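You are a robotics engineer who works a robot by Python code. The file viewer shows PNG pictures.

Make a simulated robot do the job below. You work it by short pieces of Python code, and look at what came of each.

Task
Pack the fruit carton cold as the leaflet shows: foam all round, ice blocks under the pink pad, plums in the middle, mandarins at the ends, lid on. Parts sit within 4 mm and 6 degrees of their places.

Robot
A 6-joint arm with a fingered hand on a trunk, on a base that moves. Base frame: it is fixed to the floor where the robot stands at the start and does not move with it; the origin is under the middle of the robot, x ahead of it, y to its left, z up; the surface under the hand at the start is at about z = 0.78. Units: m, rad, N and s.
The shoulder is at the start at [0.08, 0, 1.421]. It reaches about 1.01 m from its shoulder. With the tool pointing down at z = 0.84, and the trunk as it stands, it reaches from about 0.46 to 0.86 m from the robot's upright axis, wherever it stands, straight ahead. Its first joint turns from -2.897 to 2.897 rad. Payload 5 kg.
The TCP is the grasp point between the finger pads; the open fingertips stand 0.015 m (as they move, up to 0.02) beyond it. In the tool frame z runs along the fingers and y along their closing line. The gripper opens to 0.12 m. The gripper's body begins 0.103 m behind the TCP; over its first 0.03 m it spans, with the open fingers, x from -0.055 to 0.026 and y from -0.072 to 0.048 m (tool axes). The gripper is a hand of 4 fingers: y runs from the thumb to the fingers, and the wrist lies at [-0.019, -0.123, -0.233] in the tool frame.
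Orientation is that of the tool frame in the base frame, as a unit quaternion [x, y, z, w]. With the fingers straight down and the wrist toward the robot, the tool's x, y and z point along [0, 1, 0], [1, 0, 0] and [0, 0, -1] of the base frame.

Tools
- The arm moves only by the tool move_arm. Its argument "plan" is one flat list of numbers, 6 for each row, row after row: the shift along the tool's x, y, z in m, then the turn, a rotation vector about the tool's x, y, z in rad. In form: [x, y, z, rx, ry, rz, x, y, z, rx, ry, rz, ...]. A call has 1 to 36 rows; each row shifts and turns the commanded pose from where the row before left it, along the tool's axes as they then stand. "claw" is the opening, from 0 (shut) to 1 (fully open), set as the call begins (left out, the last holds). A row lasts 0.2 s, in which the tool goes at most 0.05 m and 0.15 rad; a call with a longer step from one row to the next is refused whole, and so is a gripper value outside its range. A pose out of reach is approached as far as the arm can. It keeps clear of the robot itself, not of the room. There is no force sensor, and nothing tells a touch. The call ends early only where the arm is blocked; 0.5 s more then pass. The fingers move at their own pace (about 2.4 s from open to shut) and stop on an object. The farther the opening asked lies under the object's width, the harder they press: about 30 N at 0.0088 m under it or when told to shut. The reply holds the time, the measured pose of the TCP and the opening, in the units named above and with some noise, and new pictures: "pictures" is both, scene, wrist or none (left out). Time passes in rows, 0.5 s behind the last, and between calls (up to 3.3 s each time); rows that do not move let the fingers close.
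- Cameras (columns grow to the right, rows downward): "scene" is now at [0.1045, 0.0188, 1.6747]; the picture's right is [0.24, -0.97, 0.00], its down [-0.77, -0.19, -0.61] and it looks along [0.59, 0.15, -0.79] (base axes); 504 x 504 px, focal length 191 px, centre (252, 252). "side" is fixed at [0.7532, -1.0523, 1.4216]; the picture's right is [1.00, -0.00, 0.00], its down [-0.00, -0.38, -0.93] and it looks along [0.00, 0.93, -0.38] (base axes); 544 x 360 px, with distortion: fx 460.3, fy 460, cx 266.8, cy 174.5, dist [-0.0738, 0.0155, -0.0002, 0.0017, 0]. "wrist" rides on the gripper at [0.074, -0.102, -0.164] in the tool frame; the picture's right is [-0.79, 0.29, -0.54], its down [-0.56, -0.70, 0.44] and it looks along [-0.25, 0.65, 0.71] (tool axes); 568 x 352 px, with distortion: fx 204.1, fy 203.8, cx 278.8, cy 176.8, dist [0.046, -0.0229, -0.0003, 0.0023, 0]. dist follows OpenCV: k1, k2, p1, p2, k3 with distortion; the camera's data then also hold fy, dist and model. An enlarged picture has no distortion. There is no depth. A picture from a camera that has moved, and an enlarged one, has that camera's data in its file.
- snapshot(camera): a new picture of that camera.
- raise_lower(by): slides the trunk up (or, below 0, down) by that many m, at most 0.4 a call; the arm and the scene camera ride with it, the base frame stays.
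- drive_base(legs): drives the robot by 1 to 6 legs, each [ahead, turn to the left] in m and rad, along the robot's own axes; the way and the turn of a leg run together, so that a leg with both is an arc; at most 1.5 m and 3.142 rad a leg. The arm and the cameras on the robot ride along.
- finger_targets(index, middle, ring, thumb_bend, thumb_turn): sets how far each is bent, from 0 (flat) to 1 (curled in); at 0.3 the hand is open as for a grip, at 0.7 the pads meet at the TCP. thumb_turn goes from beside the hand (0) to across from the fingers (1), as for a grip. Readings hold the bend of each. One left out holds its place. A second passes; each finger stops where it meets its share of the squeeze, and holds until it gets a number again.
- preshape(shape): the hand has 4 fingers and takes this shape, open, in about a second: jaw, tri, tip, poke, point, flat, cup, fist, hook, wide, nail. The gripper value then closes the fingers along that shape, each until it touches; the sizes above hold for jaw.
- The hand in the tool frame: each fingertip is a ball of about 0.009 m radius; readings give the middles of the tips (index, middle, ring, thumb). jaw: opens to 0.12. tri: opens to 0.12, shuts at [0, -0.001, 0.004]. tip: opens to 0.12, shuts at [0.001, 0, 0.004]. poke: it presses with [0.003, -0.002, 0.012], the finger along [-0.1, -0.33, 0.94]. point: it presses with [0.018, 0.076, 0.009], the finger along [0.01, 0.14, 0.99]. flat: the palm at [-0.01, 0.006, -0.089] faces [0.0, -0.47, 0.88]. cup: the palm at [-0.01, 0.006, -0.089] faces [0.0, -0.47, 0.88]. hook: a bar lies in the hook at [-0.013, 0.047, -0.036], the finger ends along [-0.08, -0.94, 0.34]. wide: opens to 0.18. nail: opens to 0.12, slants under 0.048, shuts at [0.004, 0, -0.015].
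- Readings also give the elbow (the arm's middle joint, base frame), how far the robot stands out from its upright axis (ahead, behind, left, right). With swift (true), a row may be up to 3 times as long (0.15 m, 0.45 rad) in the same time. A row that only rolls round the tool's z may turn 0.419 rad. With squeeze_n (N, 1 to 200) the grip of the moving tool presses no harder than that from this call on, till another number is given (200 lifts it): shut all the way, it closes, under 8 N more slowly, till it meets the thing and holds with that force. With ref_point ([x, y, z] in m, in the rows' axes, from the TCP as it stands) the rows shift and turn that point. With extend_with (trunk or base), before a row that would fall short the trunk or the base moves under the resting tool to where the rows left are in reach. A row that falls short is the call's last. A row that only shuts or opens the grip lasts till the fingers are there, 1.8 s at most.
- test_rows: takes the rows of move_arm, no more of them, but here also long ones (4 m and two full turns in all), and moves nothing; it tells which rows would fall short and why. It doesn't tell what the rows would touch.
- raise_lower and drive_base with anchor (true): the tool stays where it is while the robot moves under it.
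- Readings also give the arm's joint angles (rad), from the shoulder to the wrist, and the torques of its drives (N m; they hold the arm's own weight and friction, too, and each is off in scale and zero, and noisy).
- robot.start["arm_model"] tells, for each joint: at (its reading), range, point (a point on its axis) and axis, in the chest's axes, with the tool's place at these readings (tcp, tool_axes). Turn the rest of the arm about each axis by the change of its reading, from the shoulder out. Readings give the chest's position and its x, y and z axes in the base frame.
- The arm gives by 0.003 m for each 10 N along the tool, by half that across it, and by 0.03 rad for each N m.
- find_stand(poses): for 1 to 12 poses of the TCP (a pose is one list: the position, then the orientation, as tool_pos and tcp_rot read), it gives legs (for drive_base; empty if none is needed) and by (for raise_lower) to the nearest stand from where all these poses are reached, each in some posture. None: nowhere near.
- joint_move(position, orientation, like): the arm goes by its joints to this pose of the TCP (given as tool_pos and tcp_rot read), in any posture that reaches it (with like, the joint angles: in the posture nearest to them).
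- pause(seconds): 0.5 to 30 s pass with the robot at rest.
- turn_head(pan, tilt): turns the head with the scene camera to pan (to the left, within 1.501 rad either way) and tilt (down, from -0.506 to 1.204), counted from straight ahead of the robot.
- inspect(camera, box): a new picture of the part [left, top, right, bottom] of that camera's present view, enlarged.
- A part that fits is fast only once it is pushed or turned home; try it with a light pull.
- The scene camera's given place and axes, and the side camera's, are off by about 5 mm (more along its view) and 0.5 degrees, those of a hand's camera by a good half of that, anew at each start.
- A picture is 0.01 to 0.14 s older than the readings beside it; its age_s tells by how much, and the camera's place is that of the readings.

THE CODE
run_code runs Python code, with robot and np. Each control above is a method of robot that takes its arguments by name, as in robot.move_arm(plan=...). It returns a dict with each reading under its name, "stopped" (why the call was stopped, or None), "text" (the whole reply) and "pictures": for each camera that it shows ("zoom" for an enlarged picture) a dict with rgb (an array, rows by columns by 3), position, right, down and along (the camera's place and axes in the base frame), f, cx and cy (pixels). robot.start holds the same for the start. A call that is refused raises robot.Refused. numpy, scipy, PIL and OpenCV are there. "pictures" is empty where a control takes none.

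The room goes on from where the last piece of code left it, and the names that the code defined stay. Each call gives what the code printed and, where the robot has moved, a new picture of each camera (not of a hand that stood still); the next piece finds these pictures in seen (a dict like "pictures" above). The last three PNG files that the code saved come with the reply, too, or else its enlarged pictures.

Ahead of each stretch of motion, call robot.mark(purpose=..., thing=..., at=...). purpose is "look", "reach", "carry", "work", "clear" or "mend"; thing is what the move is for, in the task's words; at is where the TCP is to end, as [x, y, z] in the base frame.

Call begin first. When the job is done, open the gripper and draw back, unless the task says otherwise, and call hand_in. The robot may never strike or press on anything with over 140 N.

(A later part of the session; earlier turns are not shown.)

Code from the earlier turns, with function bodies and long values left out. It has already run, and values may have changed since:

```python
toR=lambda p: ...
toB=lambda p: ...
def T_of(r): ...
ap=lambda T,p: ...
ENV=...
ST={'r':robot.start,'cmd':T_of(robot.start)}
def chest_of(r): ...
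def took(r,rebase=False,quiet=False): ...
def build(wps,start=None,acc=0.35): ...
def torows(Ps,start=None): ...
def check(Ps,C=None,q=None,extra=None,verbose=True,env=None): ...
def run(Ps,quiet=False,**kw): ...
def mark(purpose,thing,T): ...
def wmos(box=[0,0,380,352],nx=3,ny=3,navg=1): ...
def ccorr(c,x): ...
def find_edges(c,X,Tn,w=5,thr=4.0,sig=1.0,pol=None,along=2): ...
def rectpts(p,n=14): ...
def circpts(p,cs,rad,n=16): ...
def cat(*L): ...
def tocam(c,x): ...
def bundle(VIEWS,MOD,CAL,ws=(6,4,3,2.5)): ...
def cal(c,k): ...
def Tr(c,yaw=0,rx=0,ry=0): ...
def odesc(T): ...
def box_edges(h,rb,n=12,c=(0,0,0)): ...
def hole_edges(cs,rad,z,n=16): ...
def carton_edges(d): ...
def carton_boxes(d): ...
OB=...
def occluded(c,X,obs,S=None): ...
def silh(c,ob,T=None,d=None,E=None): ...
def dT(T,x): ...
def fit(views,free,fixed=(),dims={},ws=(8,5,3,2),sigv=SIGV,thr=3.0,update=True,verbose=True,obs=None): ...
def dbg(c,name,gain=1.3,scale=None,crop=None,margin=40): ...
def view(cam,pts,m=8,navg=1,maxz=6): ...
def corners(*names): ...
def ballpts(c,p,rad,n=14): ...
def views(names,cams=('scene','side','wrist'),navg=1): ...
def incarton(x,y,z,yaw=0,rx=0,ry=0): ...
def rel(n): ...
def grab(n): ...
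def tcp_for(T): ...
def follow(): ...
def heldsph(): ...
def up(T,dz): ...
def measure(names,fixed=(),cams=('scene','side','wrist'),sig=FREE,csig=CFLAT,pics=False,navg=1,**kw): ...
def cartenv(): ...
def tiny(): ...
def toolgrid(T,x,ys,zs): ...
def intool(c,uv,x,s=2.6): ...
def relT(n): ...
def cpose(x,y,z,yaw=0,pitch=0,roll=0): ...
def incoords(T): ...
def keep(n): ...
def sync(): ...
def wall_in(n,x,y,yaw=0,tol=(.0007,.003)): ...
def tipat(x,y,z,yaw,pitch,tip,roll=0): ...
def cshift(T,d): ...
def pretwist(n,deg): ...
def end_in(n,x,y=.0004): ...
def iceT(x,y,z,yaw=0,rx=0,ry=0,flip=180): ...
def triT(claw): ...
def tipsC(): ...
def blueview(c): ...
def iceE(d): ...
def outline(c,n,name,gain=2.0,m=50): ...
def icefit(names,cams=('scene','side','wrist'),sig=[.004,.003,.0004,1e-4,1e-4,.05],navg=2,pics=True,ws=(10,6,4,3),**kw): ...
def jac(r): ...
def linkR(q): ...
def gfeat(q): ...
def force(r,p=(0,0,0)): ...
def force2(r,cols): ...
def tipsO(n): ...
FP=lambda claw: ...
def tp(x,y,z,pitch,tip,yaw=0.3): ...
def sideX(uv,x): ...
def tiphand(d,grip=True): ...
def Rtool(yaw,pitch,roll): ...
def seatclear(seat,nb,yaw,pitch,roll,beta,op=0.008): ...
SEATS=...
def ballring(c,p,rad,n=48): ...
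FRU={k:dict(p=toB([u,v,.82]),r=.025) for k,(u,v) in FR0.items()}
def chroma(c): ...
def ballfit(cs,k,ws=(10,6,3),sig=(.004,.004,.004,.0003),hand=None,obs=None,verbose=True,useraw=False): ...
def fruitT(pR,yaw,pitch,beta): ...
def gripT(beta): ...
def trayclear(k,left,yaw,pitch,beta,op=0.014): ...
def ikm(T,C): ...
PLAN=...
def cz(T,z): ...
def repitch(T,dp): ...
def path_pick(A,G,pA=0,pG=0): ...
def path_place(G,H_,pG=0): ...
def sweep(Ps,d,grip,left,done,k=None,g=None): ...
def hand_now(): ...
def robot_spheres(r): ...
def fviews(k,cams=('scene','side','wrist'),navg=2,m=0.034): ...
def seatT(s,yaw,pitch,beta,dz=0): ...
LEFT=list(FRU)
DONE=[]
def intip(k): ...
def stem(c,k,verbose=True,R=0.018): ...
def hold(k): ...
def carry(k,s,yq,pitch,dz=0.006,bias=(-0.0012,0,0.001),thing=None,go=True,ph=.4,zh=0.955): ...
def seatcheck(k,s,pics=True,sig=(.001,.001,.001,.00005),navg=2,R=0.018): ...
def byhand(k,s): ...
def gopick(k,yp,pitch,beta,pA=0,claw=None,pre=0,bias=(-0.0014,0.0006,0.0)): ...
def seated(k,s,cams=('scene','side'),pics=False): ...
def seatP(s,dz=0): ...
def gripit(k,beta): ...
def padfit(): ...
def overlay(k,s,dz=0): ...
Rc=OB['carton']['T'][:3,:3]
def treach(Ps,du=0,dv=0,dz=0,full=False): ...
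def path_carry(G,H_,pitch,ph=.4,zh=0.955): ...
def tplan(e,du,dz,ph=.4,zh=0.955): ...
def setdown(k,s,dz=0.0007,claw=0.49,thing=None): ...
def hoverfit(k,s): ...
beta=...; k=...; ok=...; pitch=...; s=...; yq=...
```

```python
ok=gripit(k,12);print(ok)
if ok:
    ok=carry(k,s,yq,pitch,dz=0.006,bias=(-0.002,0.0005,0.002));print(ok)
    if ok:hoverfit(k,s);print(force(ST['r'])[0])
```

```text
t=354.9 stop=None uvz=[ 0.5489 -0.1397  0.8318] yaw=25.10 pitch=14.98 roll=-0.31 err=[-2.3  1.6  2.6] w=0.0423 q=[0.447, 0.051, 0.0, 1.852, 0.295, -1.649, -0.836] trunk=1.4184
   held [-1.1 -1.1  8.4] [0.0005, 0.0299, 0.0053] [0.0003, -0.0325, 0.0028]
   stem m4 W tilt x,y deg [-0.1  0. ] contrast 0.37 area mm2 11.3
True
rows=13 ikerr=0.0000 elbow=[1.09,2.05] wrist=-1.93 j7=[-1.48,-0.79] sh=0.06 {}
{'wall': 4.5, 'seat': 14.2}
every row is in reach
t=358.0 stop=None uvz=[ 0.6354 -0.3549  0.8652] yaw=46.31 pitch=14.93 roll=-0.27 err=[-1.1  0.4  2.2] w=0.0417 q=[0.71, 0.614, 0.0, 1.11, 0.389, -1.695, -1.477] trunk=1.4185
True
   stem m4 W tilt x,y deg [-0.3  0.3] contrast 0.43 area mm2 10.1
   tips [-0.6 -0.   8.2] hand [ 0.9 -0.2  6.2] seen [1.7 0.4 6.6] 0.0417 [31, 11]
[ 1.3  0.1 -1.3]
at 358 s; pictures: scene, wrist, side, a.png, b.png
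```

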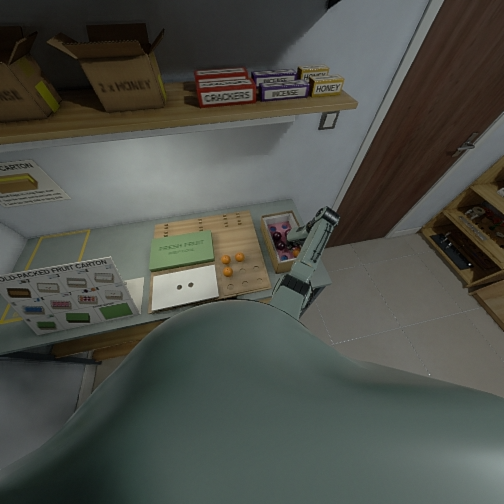

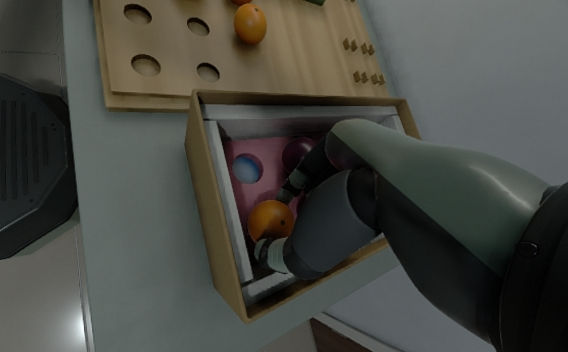

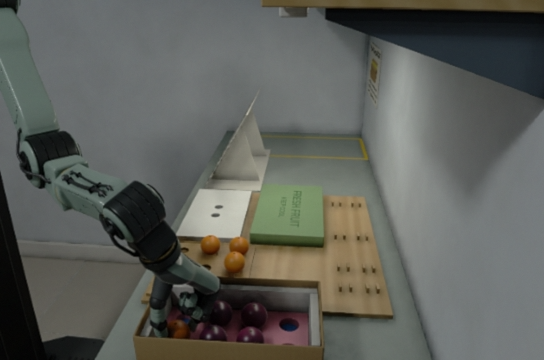

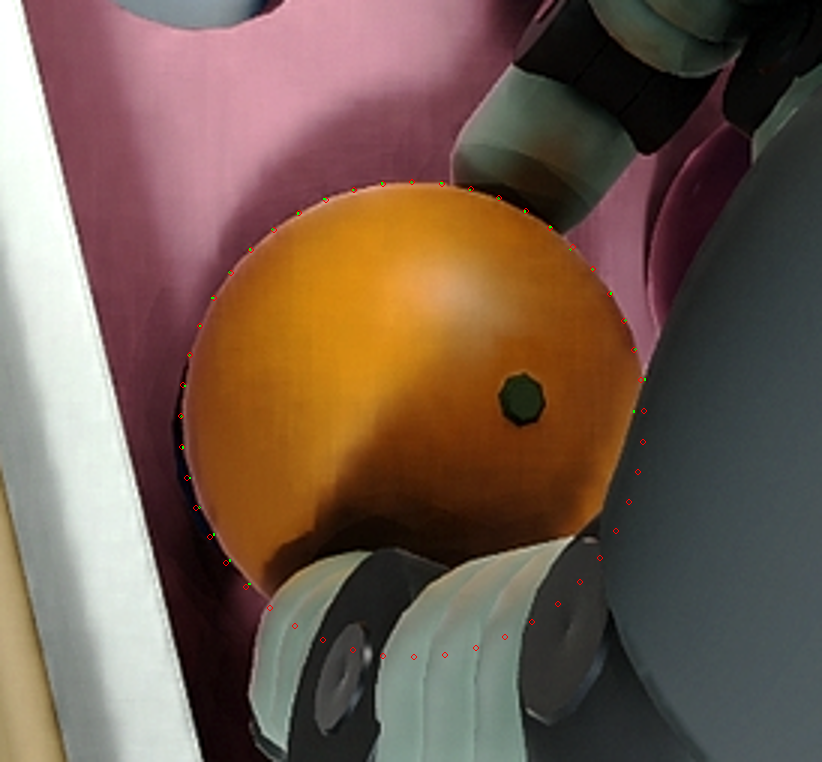

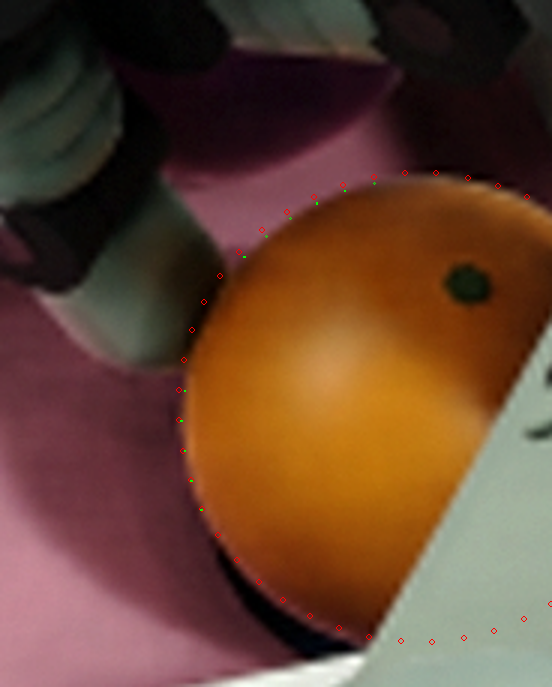

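```python
FRU[k]['p']-=Rc@np.array([0.0012,0.0003,0.0003])
if setdown(k,s,claw=0.48):
    kp,sp,pA=k,s,pitch
    k,sn,beta,pitch,yp,yq=PLAN[5];s=SEATS[sn];beta=11
    ok=gopick(k,yp,pitch,beta,pA,bias=(-0.001,0.0005,0.0015));print(ok)
    if ok:
        seated(kp,sp);padfit();dbg(ST['cw'],'a.png',1.8,margin=60)
```

```text
down: hand [0.7 1.4 1.6] seen [ 1.2 -0.2  1.6] F [ 0.6  0.5 -2.1]
   stem m4 W tilt x,y deg [-0.6 -3.2] contrast 0.46 area mm2 10.7
   let go 0.057 [ 0.7 -0.7  0.6]
rows=17 ikerr=0.0000 elbow=[1.10,2.05] wrist=-1.84 j7=[-1.47,0.45] sh=0.09 {}
{'wall': 0.4, 'tray': -0.4, 'seat': 9.6}
every row is in reach
False
at 360 s; pictures: scene, wrist, side, 2419_zoom.png, 2422_zoom.png, 2423_zoom.png
```

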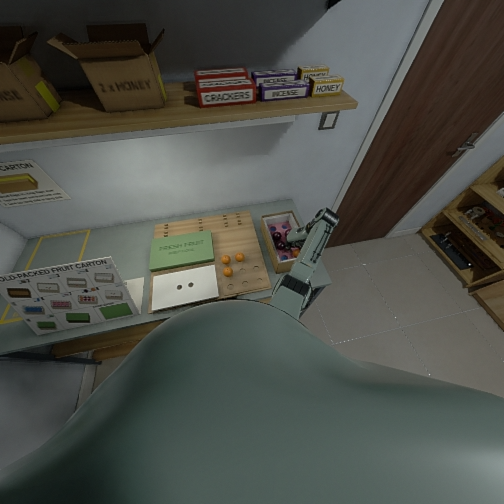

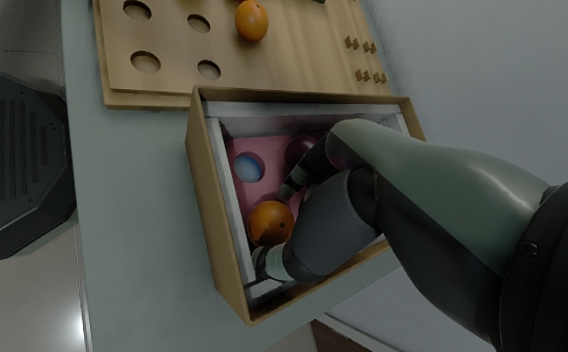

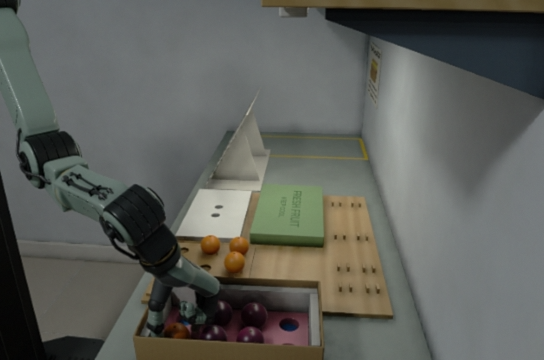

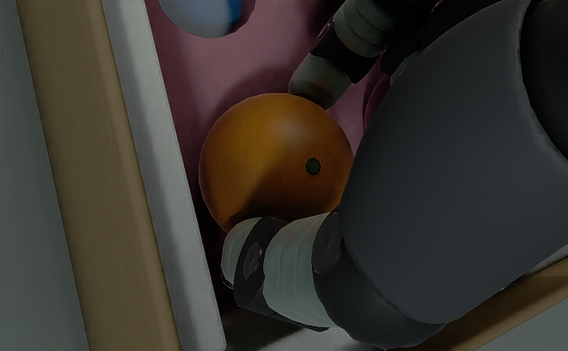

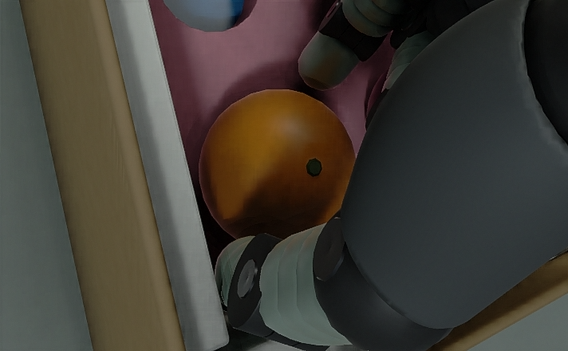

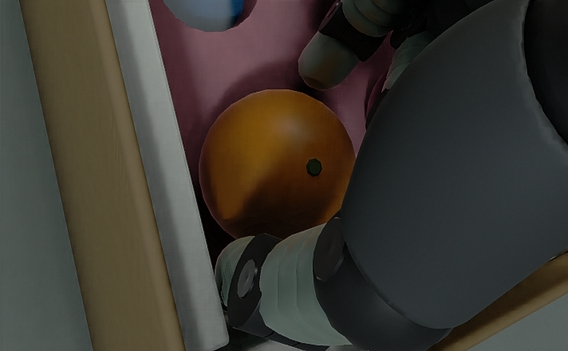

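```python
print(force(ST['r'])[0],ST['r']['fingertips'])
A=ST['cmd'];Am=T_of(ST['r']);print(sweep([A,A],0.0765,False,[],[]),sweep([Am,Am],0.0765,False,[],[]))
def path_pick2(A,G,pA=0,pG=0,sh=(0,0)):
    d=OB['carton']['T'][:3,:3]@np.array([sh[0],sh[1],0]);A1=up(A,0.03);A1[:3,3]+=d
    A2=cz(repitch(A,-.5*max(pA,0)),0.94);A2[:3,3]+=3*d;G2=cz(repitch(G,-.4*max(pG,0)),0.925)
    return build([(A1,0.01,0.025),(A2,0.035,0.046),(G2,0.04,0.046),(up(G,0.035),0.015,0.03),(G,0,0.015)],start=A)
for yp_ in (-45,-38,35,45):
    G=fruitT(toR(FRU[k]['p']),yp_,pitch,beta)
    Ps=path_pick2(A,G,pA,pitch,(0.003,0.003))
    print(yp_,sweep(Ps,0.0765,False,LEFT,DONE,k),sweep([A]+Ps,0.0765,False,LEFT,DONE,k),robot.test_rows(plan=torows(Ps))['text'].split('\n')[0][:100])
```

```text
[ 0.3  0.7 -1. ] [[0.0, 0.0374, 0.0055], [-0.0112, -0.004, -0.0565], [-0.0325, -0.0089, -0.0661], [0.0001, -0.0388, 0.004]]
{'wall': 0.7} {'wall': 2.5}
-45 {'wall': 1.9, 'tray': 15.5, 'seat': 5.8} {'wall': 0.7, 'tray': 15.5, 'seat': 4.2} every row is in reach
-38 {'wall': 1.9, 'tray': 10.8, 'seat': 5.9} {'wall': 0.7, 'tray': 10.8, 'seat': 4.2} every row is in reach
35 {'wall': 1.9, 'tray': 10.8, 'seat': 5.9} {'wall': 0.7, 'tray': 10.8, 'seat': 4.2} every row is in reach
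45 {'wall': 1.9, 'tray': 13.5, 'seat': 5.9} {'wall': 0.7, 'tray': 13.5, 'seat': 4.2} every row is in reach
at 360 s; pictures: scene, wrist, side
```

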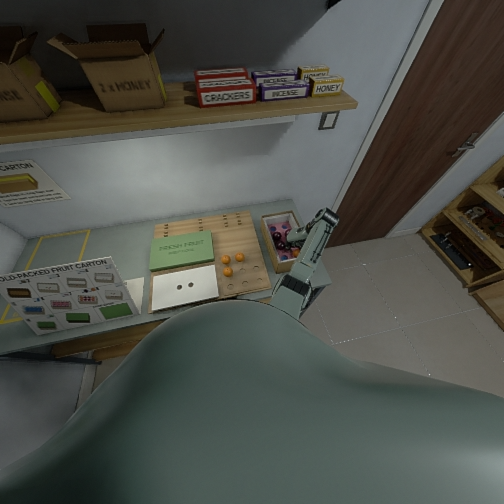

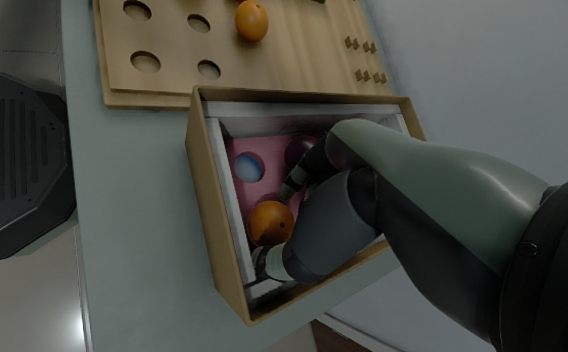

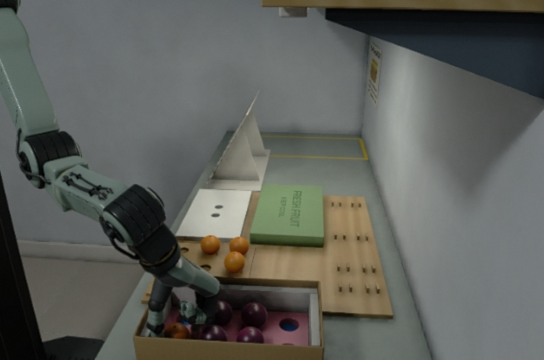

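```python
def gopick(k,yp,pitch,beta,pA=0,sh=(0,0),bias=(-0.001,0.0005,0.0015),go=True):
    G=fruitT(toR(FRU[k]['p']),yp,pitch,beta);G[:3,3]-=toB(bias);A=ST['cmd']
    Ps=path_pick2(A,G,pA,pitch,sh)
    check(Ps,env={'table':ENV['table']});sw=sweep(Ps,0.0765,False,LEFT,DONE,k);print(sw)
    tx=robot.test_rows(plan=torows(Ps))['text'].split('\n')[0];print(tx)
    if not go or 'every row' not in tx or min(list(sw.values())+[9])<1:return False
    mark('reach','plum' if k[0]=='p' else 'mandarin',G)
    r=run(Ps)
    cs=fviews(k,('wrist',));p0=FRU[k]['p'].copy();ballfit(cs,k,sig=(.0008,.0008,.0004,.00005),ws=(6,4,2.5),useraw=True,verbose=False)
    print('   fruit in tips',intip(k),'moved',((FRU[k]['p']-p0)*1000).round(1),len(cs[0]['dbg'][1]));ST['cw']=cs[0];return True
yp=-42
ok=gopick(k,yp,pitch,beta,pA,sh=(0.003,0.003));print(ok)
if ok:
    seated(kp,sp);padfit();dbg(ST['cw'],'a.png',1.8,margin=60)
```

```text
rows=19 ikerr=0.0000 elbow=[1.10,2.04] wrist=-1.83 j7=[-1.47,0.76] sh=0.10 {}
{'wall': 1.9, 'tray': 13.3, 'seat': 5.8}
every row is in reach
t=364.5 stop=None uvz=[ 0.6184 -0.0012  0.8301] yaw=-41.94 pitch=14.81 roll=-0.04 err=[-3.5  0.8  1.4] w=0.057 q=[-0.089, 0.094, 0.0, 1.796, -0.278, -1.614, 0.759] trunk=1.4185
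   fruit in tips [2.6 0.3 5.3] moved [0.8 1.  0.1] 41
True
   seated m4 - seat [ 0.1 -0.4  0.4] [38, 26]
   stem m4 S tilt x,y deg [-1.5 -1.4] contrast 0.34 area mm2 10.1
   stem m4 D tilt x,y deg [-0.2 -4.1] contrast 0.31 area mm2 8.7
   carton c=[ 0.7305 -0.3215  0.7794] yaw=1.33 rx=0.00 ry=0.00 pad xyz(mm)=[-0.8 -1.2 44.4] yaw=-0.05 rx=-0.04 ry=0.06
at 364 s; pictures: scene, wrist, side, a.png
```

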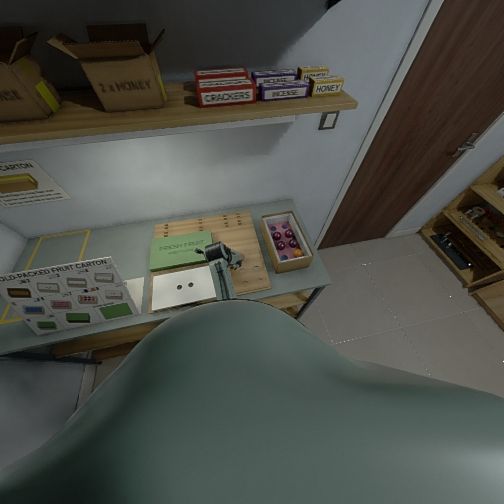

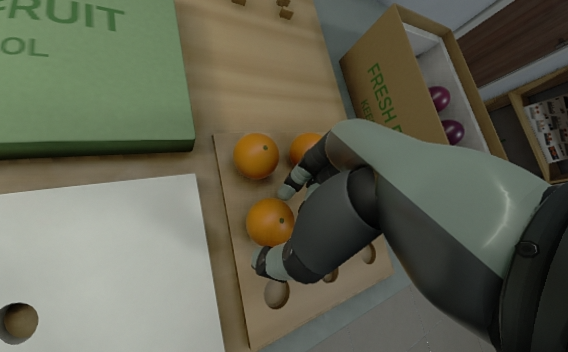

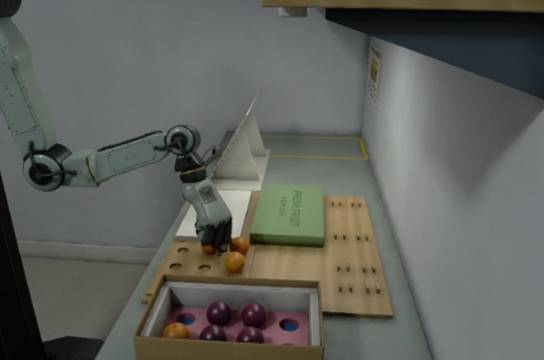

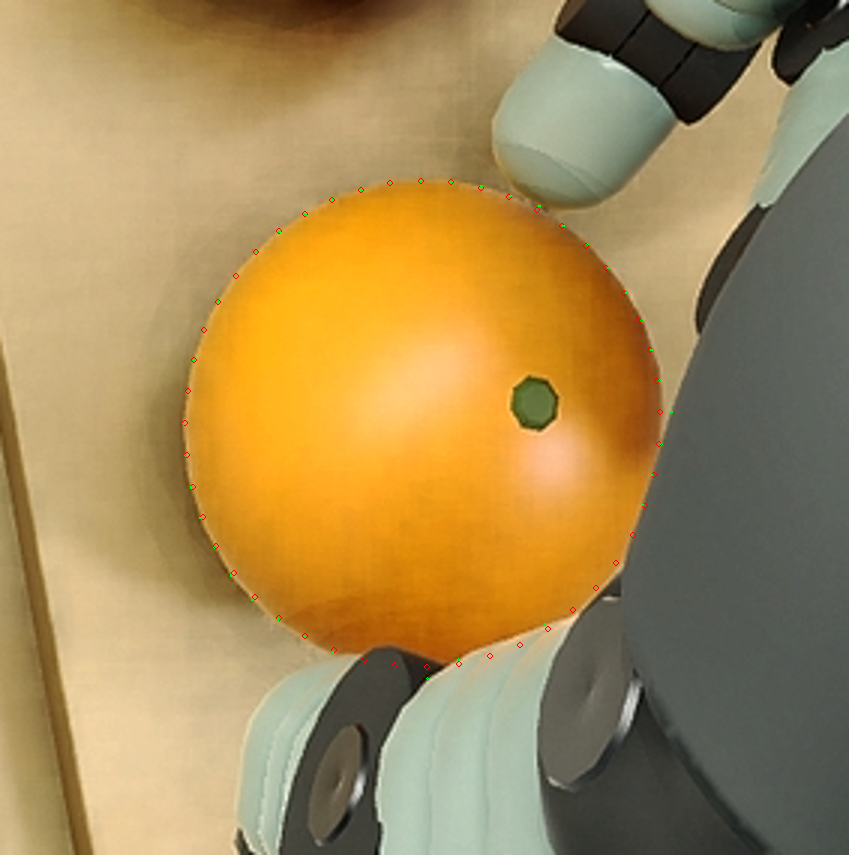

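```python
ok=gripit(k,13);print(ok)
if ok:
    ok=carry(k,s,yq,pitch,dz=0.006,bias=(-0.0025,0.001,0.002));print(ok)
    if ok:hoverfit(k,s);print(force(ST['r'])[0])
```

```text
centred [ 0.1 -0.9  8. ]
t=366.3 stop=None uvz=[ 0.6207 -0.0003  0.8323] yaw=-41.94 pitch=14.81 roll=-0.04 err=[-3.2  0.5  1.9] w=0.0415 q=[-0.091, 0.101, 0.0, 1.794, -0.279, -1.616, 0.759] trunk=1.4184
   held [0.7 0.  8.9] [-0.0006, 0.0291, 0.0046] [-0.0006, -0.0319, 0.0027]
   stem m3 W tilt x,y deg [1.1 0.3] contrast 0.3 area mm2 12.0
True
rows=14 ikerr=0.0000 elbow=[1.58,2.04] wrist=-1.83 j7=[0.20,0.75] sh=0.11 {}
{'wall': 7.8, 'tray': 12.4, 'seat': 14.0}
every row is in reach
t=369.6 stop=None uvz=[ 0.6344 -0.2954  0.8669] yaw=-43.52 pitch=15.01 roll=0.20 err=[-1.  -0.7  3.6] w=0.0409 q=[0.538, 0.325, 0.0, 1.592, -0.075, -1.538, 0.199] trunk=1.4185
True
   stem m3 W tilt x,y deg [ 0.7 -0.1] contrast 0.28 area mm2 12.5
   tips [-0.4 -1.3  9.3] hand [ 1.5 -1.7  7.6] seen [-0.3 -2.   7.5] 0.0409 [29, 0]
[ 0.6 -0.3 -1.7]
at 370 s; pictures: scene, wrist, side, a.png
```

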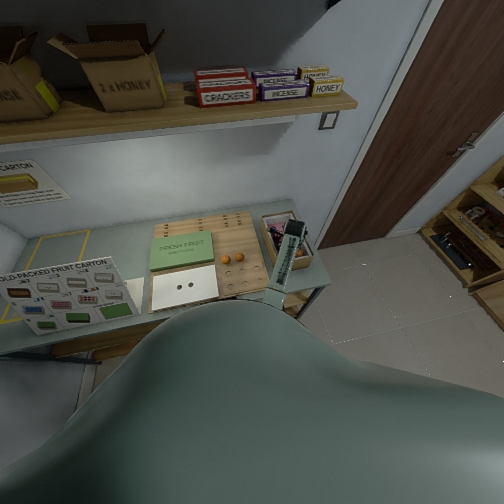

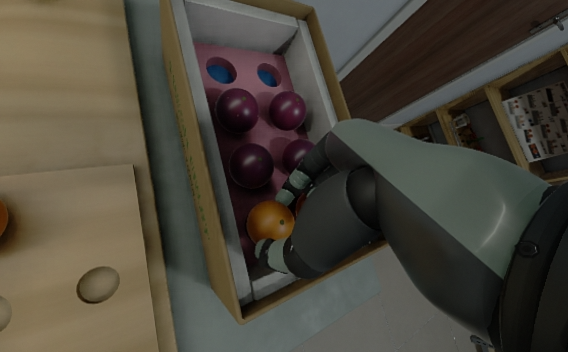

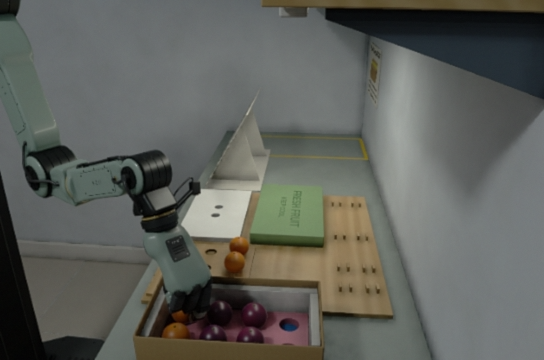

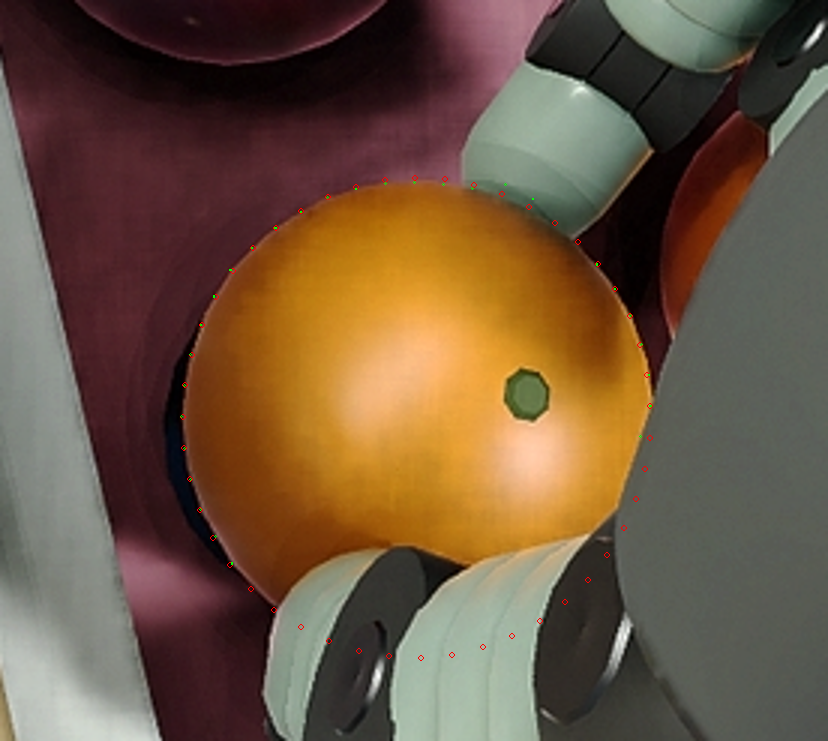

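```python
FRU[k]['p']-=Rc@np.array([0.0006,-0.0005,0.0003])
if setdown(k,s,claw=0.48):
    kp,sp,pA=k,s,pitch
    for e in PLAN[6:]:
        for dz in(-0.08,-0.10,-0.12):print(e,dz,tplan(e,0,dz))
    k,sn,beta,pitch,yp,yq=PLAN[6];s=SEATS[sn]
    G=fruitT(toR(FRU[k]['p']),yp,pitch,beta);A=ST['cmd']
    d=Rc@np.array([0.003,-0.003,0]);A1=up(A,0.03);A1[:3,3]+=d
    A2=cz(repitch(A,-.5*pA),0.94);A2[:3,3]+=3*d;G2=cz(G,0.90+0.11)
    Ps=build([(A1,0.01,0.025),(A2,0.035,0.046),(G2,0,0.046)])
    check(Ps);print(sweep(Ps,0.0765,False,LEFT,DONE,k),robot.test_rows(plan=torows(Ps))['text'].split('\n')[0])
```

```text
down: hand [-1.   2.1  0.8] seen [1.5 0.9 0.9] F [ 0.5 -0.7 -1.8]
   stem m3 W tilt x,y deg [-0.4 -0.6] contrast 0.28 area mm2 12.7
   let go 0.0574 [1.5 0.3 0.2]
('m2', 'M++', 12, -15, 42, 44) -0.08 row 17 (row 17: the arm is stretched; short by 0.01 m and 0.0 rad; the last p
('m2', 'M++', 12, -15, 42, 44) -0.1 ok
('m2', 'M++', 12, -15, 42, 44) -0.12 ok
('m1', 'M+-', 12, -15, -20, -47) -0.08 ok
('m1', 'M+-', 12, -15, -20, -47) -0.1 ok
('m1', 'M+-', 12, -15, -20, -47) -0.12 ok
rows=16 ikerr=0.0000 elbow=[1.58,1.95] wrist=-1.67 j7=[-0.87,0.21] sh=0.24 {'cw0': 0.072, 'cw2': 0.062}
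{'wall': 4.2, 'seat': 6.5} every row is in reach
at 372 s; pictures: scene, wrist, side, 2473_zoom.png, 2476_zoom.png, 2477_zoom.png
```

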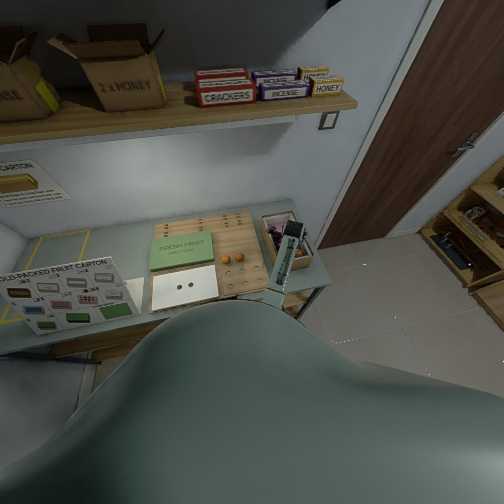

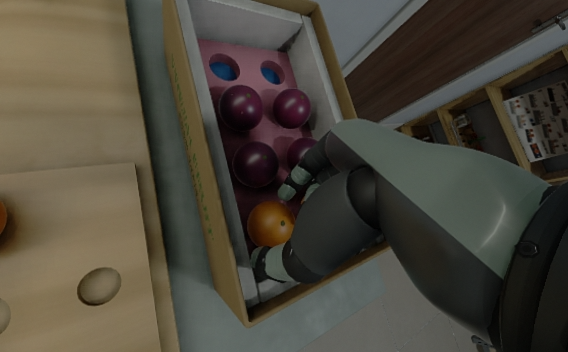

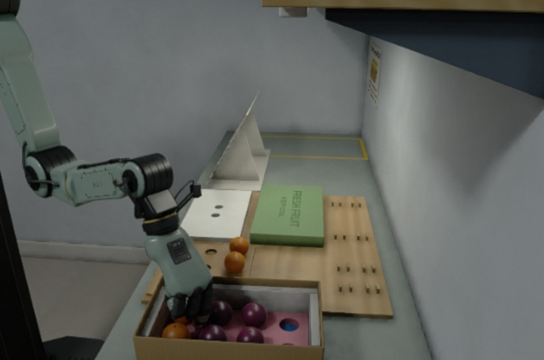

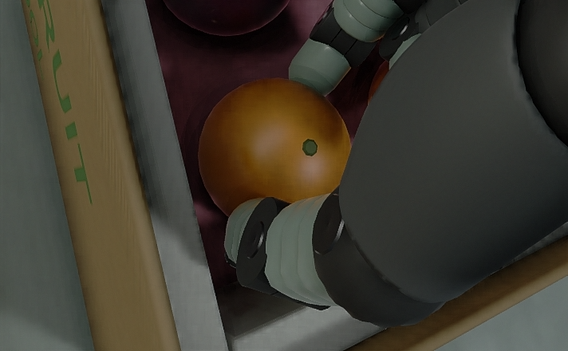

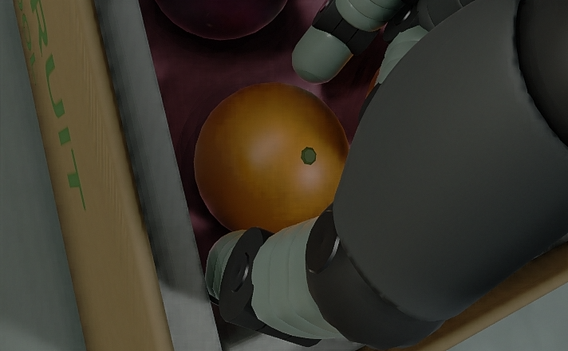

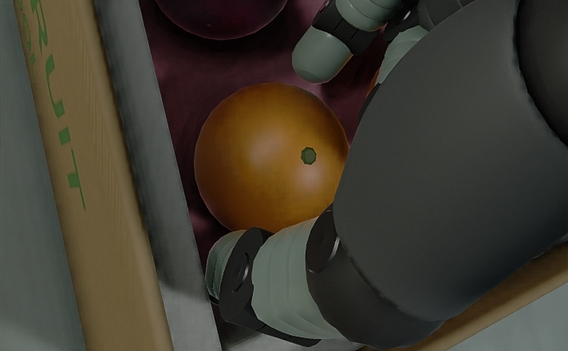

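```python
C2=chest_of(ST['r']).copy();C2[2,3]-=0.13
for e in PLAN[6:]:
    kk,sn_,b_,pit,yp_,yq_=e;G_=fruitT(toR(FRU[kk]['p']),yp_,pit,b_);H_=cpose(0,0,0,yq_,pit);H_[:3,3]=seatP(SEATS[sn_])-H_[:3,:3]@gripT(b_)[0]
    q_=check([G_]+path_carry(G_,H_,pit),C2)
mark('reach','mandarin',G);r=run(Ps)
r=robot.raise_lower(by=-0.13);ST['cmd']=ST['cmd'].copy();ST['cmd'][2,3]-=0.13;took(r)
seated(kp,sp);padfit()
cs=fviews(k,('scene','wrist'));p0=FRU[k]['p'].copy();ballfit(cs,k,sig=(.002,.002,.0004,.00005),ws=(8,5,2.5),useraw=True);print((FRU[k]['p']-p0)*1000,intip(k))
```

```text
rows=15 ikerr=0.0000 elbow=[0.52,1.90] wrist=-1.77 j7=[-1.52,-0.78] sh=0.26 {'parts': 0.064, 'cw0': 0.07, 'cw1': 0.051, 'cw2': 0.066, 'cw3': 0.063}
rows=18 ikerr=0.0000 elbow=[1.36,2.23] wrist=-1.58 j7=[0.26,0.44] sh=0.04 {'parts': 0.064, 'cw1': 0.062, 'cw2': 0.05, 'cw3': 0.074}
t=375.8 stop=None uvz=[ 0.6847 -0.0708  1.0127] yaw=42.14 pitch=-15.17 roll=-0.21 err=[-3.7  0.1  2.7] w=0.0574 q=[0.431, 0.3, 0.0, 1.883, 0.822, -1.674, -0.864] trunk=1.4185
t=377.9 stop=None uvz=[ 0.6858 -0.07    0.8828] yaw=41.87 pitch=-15.27 roll=-0.13 err=[-2.6  0.9  2.8] w=0.0574 q=[0.431, 0.3, 0.0, 1.881, 0.822, -1.67, -0.866] trunk=1.2893
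   seated m3 - seat [ 0.3 -0.3  0.3] [11, 41]
   stem m3 S tilt x,y deg [ 6.4 23.7] contrast 0.11 area mm2 9.8
   stem m3 D tilt x,y deg [ 0.2 -2.4] contrast 0.29 area mm2 7.1
   carton c=[ 0.7305 -0.3215  0.7794] yaw=1.23 rx=0.00 ry=0.00 pad xyz(mm)=[-0.8 -1.4 44.5] yaw=0.05 rx=-0.04 ry=0.05
m2 room [ 0.689  -0.0702  0.8204] carton [-36.1 252.1  41. ] r 24.62 sd [0.3 0.1 0.3 0. ] [(42, 0.27), (37, 1.22)]
[-0.4792 -0.1813  0.1021] [ -2.1 -14.5  56. ]
at 378 s; pictures: scene, wrist, side, 2506_zoom.png, 2508_zoom.png, 2509_zoom.png
```

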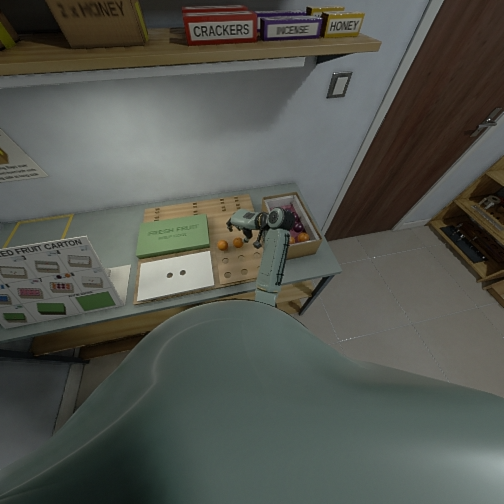

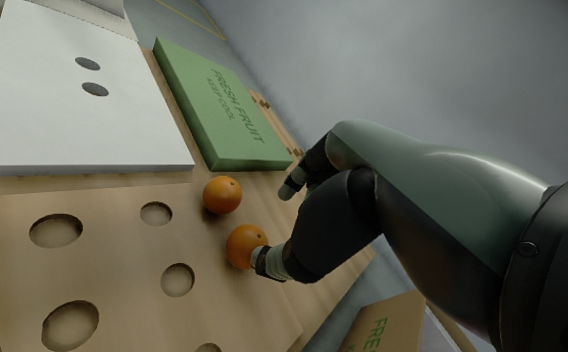

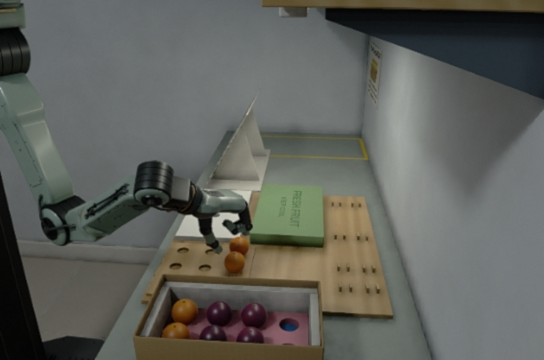

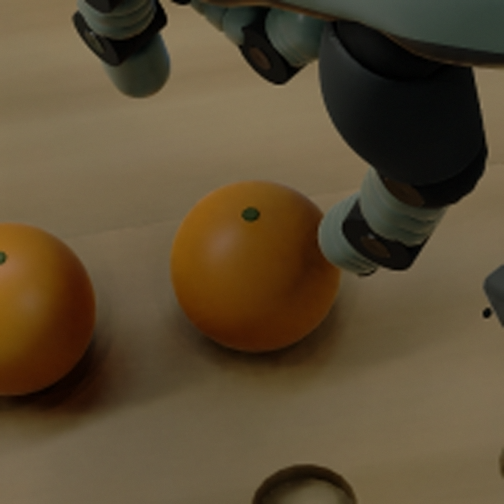

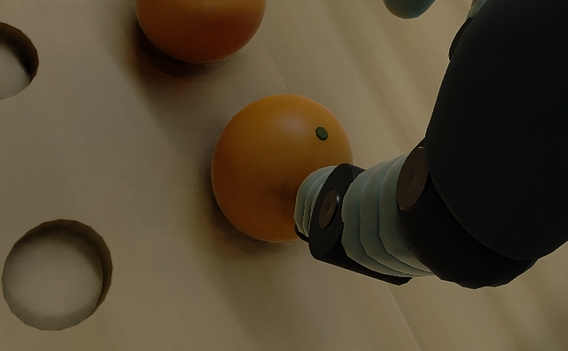

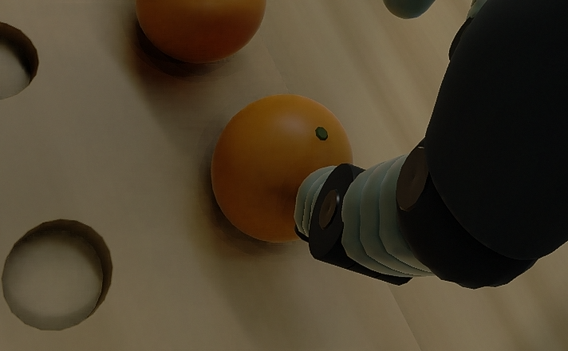

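```python
G=fruitT(toR(FRU[k]['p']),yp,pitch,12);G[:3,3]-=toB((-0.002,0.0007,0.002));A=ST['cmd']
Ps=build([(up(G,0.03),0.012,0.03),(G,0,0.015)])
sw=sweep([A]+Ps,0.0765,False,LEFT,DONE,None);print(sw);tx=robot.test_rows(plan=torows(Ps))['text'].split('\n')[0];print(tx)
if 'every row' in tx and min(sw.values())>0.5:
    mark('reach','mandarin',G);r=run(Ps)
    cs=fviews(k,('wrist',));p0=FRU[k]['p'].copy();ballfit(cs,k,sig=(.0008,.0008,.0004,.00005),ws=(6,4,2.5),useraw=True,verbose=False)
    print('   fruit in tips',intip(k),'moved',((FRU[k]['p']-p0)*1000).round(1),len(cs[0]['dbg'][1]))
    ok=gripit(k,12);print(ok);dbg(ST['cw'],'a.png',1.8,margin=60)
    carry(k,s,yq,pitch,dz=0.006,bias=(-0.002,0.0005,0.002),go=False)
```

```text
{'tray': 3.5}
every row is in reach
t=379.0 stop=None uvz=[ 0.6868 -0.0697  0.8328] yaw=41.96 pitch=-15.22 roll=-0.03 err=[-3.1  2.2  3.1] w=0.0574 q=[0.431, 0.251, 0.0, 1.789, 0.819, -1.576, -0.967] trunk=1.2892
   fruit in tips [-0.9 -2.2  7.5] moved [-0.5  0.7  0.1] 31
t=380.3 stop=None uvz=[ 0.6867 -0.0697  0.8326] yaw=42.02 pitch=-15.11 roll=-0.10 err=[-3.2  2.2  2.9] w=0.0443 q=[0.431, 0.251, 0.0, 1.791, 0.817, -1.576, -0.967] trunk=1.2892
   held [-1.3 -1.5  8.2] [0.0003, 0.0292, 0.0037] [0.0004, -0.0319, 0.0041]
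   stem m2 W tilt x,y deg [-0.6 -0.4] contrast 0.38 area mm2 5.8
True
rows=14 ikerr=0.0000 elbow=[0.50,1.90] wrist=-1.77 j7=[-1.52,-0.78] sh=0.27 {}
{'wall': 5.9, 'tray': 24.4, 'seat': 14.2}
every row is in reach
at 380 s; pictures: scene, wrist, side, a.png
```

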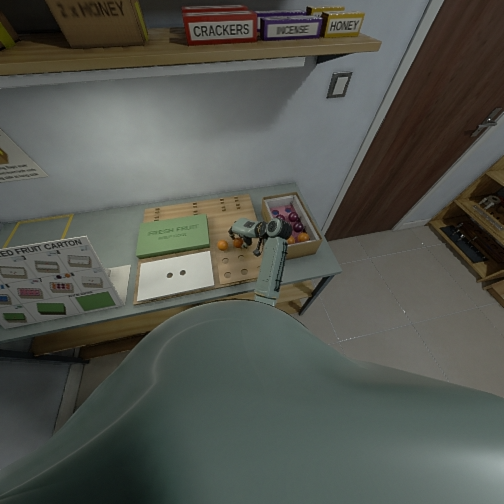

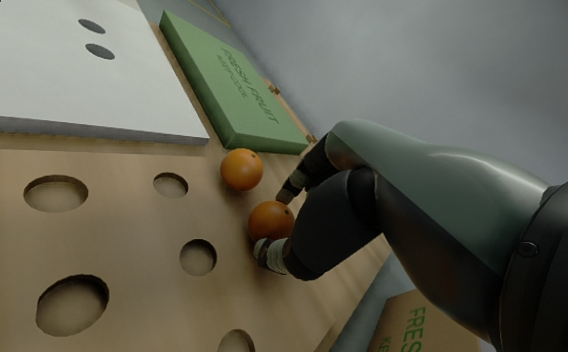

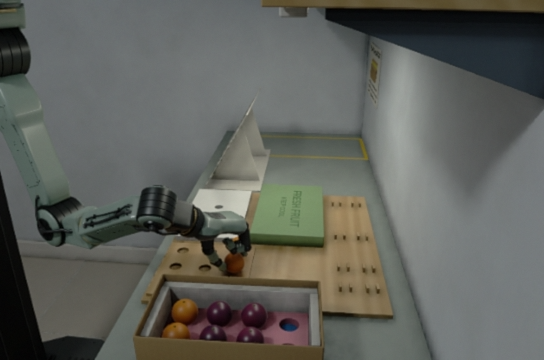

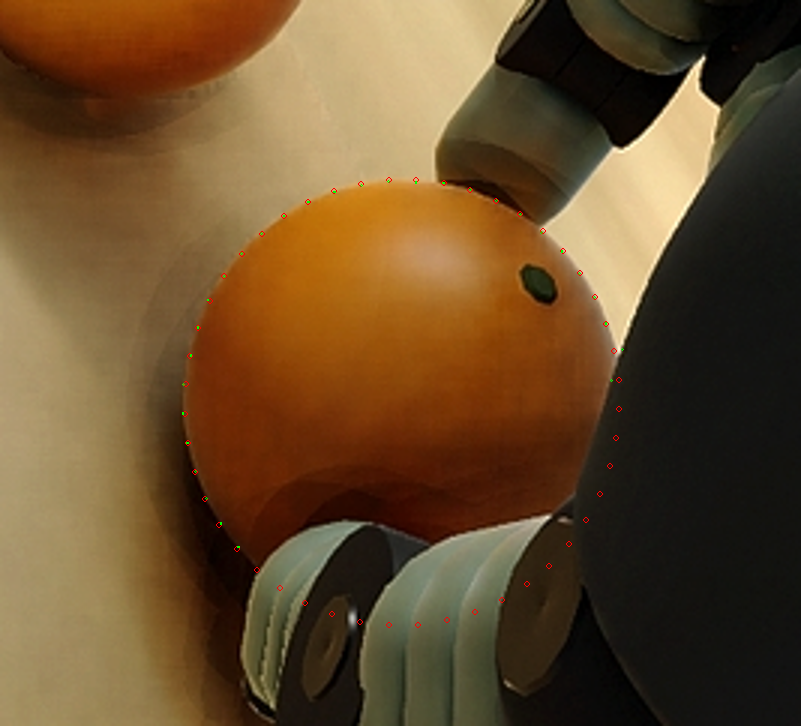

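```python
print(ST['r']['gripper_width'])
ok=carry(k,s,yq,pitch,dz=0.007,bias=(-0.002,0.001,0.002));print(ok)
if ok:hoverfit(k,s);print(force(ST['r'])[0])
```

```text
0.0443
rows=14 ikerr=0.0000 elbow=[0.50,1.90] wrist=-1.77 j7=[-1.52,-0.78] sh=0.27 {}
{'wall': 6.0, 'tray': 24.4, 'seat': 14.7}
every row is in reach
t=383.6 stop=None uvz=[ 0.8255 -0.286   0.8674] yaw=45.43 pitch=-15.28 roll=-0.09 err=[-3.1  1.7  2.8] w=0.044 q=[0.63, 0.984, 0.0, 0.595, 0.908, -1.463, -1.482] trunk=1.2892
True
   stem m2 W tilt x,y deg [-1.3 -0.9] contrast 0.3 area mm2 6.6
   tips [-1.8 -0.6  9. ] hand [-1.   0.7  7.8] seen [0.4 0.7 8.2] 0.044 [30, 37]
[-0.2 -0.5 -0.7]
at 384 s; pictures: scene, wrist, side, a.png, b.png
```

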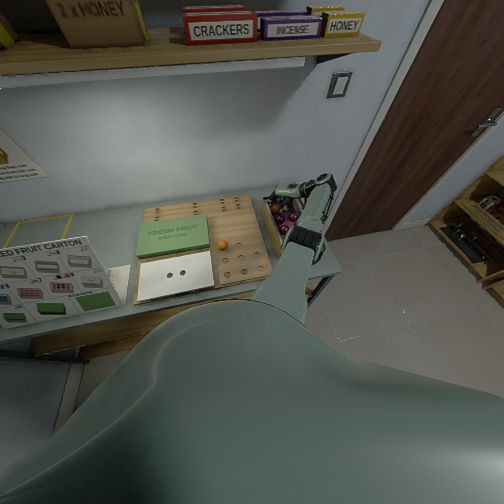

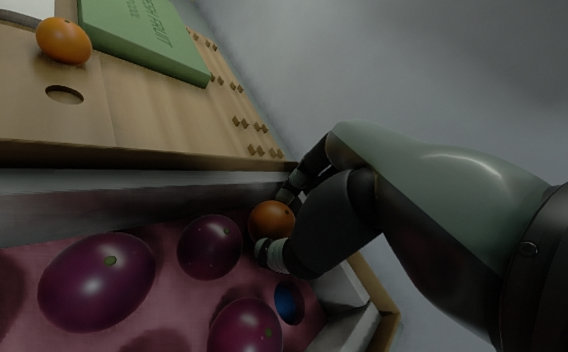

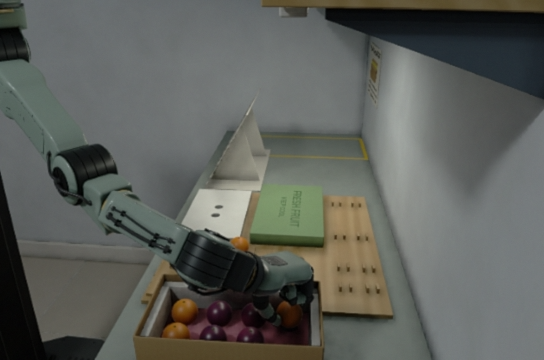

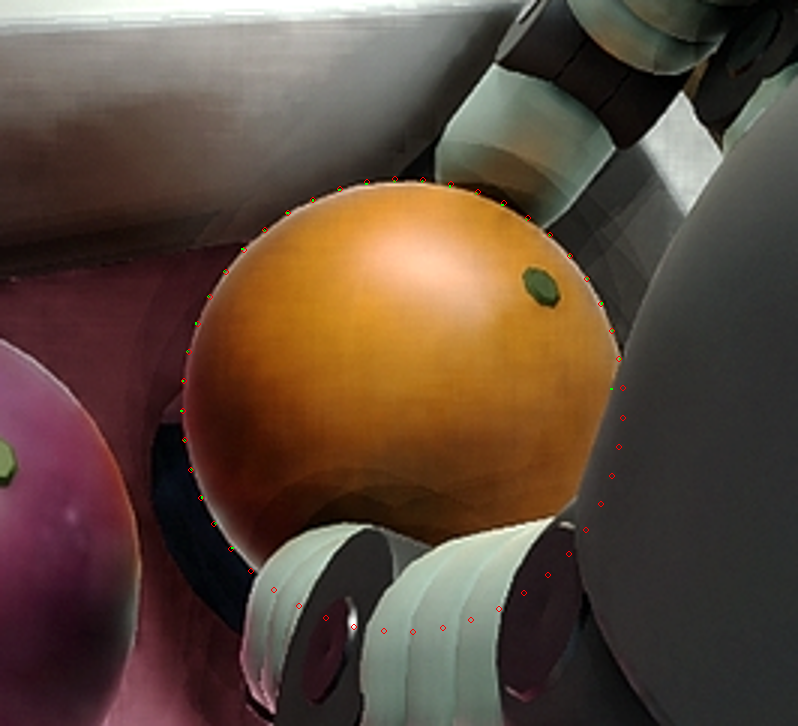

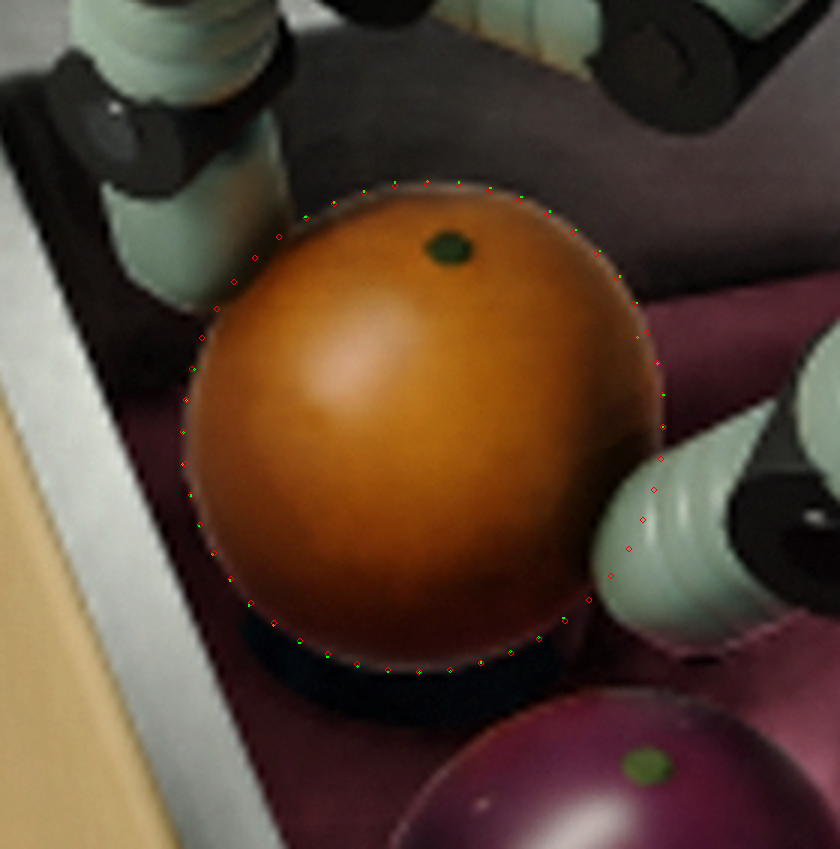

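```python
FRU[k]['p']+=Rc@np.array([0.0002,0.0003,-0.0003])
if setdown(k,s,claw=0.48):
    kp,sp,pA=k,s,pitch
    k,sn,beta,pitch,yp,yq=PLAN[7];s=SEATS[sn]
    print(force(ST['r'])[0],sweep([T_of(ST['r'])]*2,0.0765,False,[],[]))
    ok=gopick(k,yp,pitch,beta,pA,sh=(-0.003,-0.003),bias=(-0.001,0.001,0.002));print(ok)
    if ok:
        seated(kp,sp);padfit();dbg(ST['cw'],'a.png',1.8,margin=60)
```

```text
down: hand [-0.2 -0.5  3. ] seen [ 0.1 -1.1  2.6] F [-0.7 -0.1 -1.1]
   stem m2 W tilt x,y deg [-0.5  0.3] contrast 0.28 area mm2 7.0
   let go 0.0576 [0.9 0.2 1.4]
[ 0.4  0.5 -1.8] {'wall': 4.6}
rows=16 ikerr=0.0000 elbow=[0.52,2.21] wrist=-1.61 j7=[-1.51,0.44] sh=0.04 {}
{'wall': 3.8, 'seat': 6.3}
every row is in reach
t=389.7 stop=None uvz=[0.686  0.0028 0.8335] yaw=-19.89 pitch=-15.30 roll=0.13 err=[-3.1  1.6  3.9] w=0.058 q=[-0.159, 0.031, 0.0, 2.073, -0.401, -1.278, 0.443] trunk=1.2892
   fruit in tips [ 1.1 -1.3  9.6] moved [-0.5  1.5 -0.2] 36
True
   seated m2 - seat [ 0.4 -0.1  0.2] [46, 46]
   stem m2 S tilt x,y deg [-0.5  1.2] contrast 0.34 area mm2 8.3
   stem m2 D tilt x,y deg [ 0.4 -0.8] contrast 0.26 area mm2 7.2
   carton c=[ 0.7305 -0.3216  0.7795] yaw=1.33 rx=0.00 ry=0.00 pad xyz(mm)=[-0.8 -1.3 44.4] yaw=-0.07 rx=-0.03 ry=0.05
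at 390 s; pictures: scene, wrist, side, a.png
```

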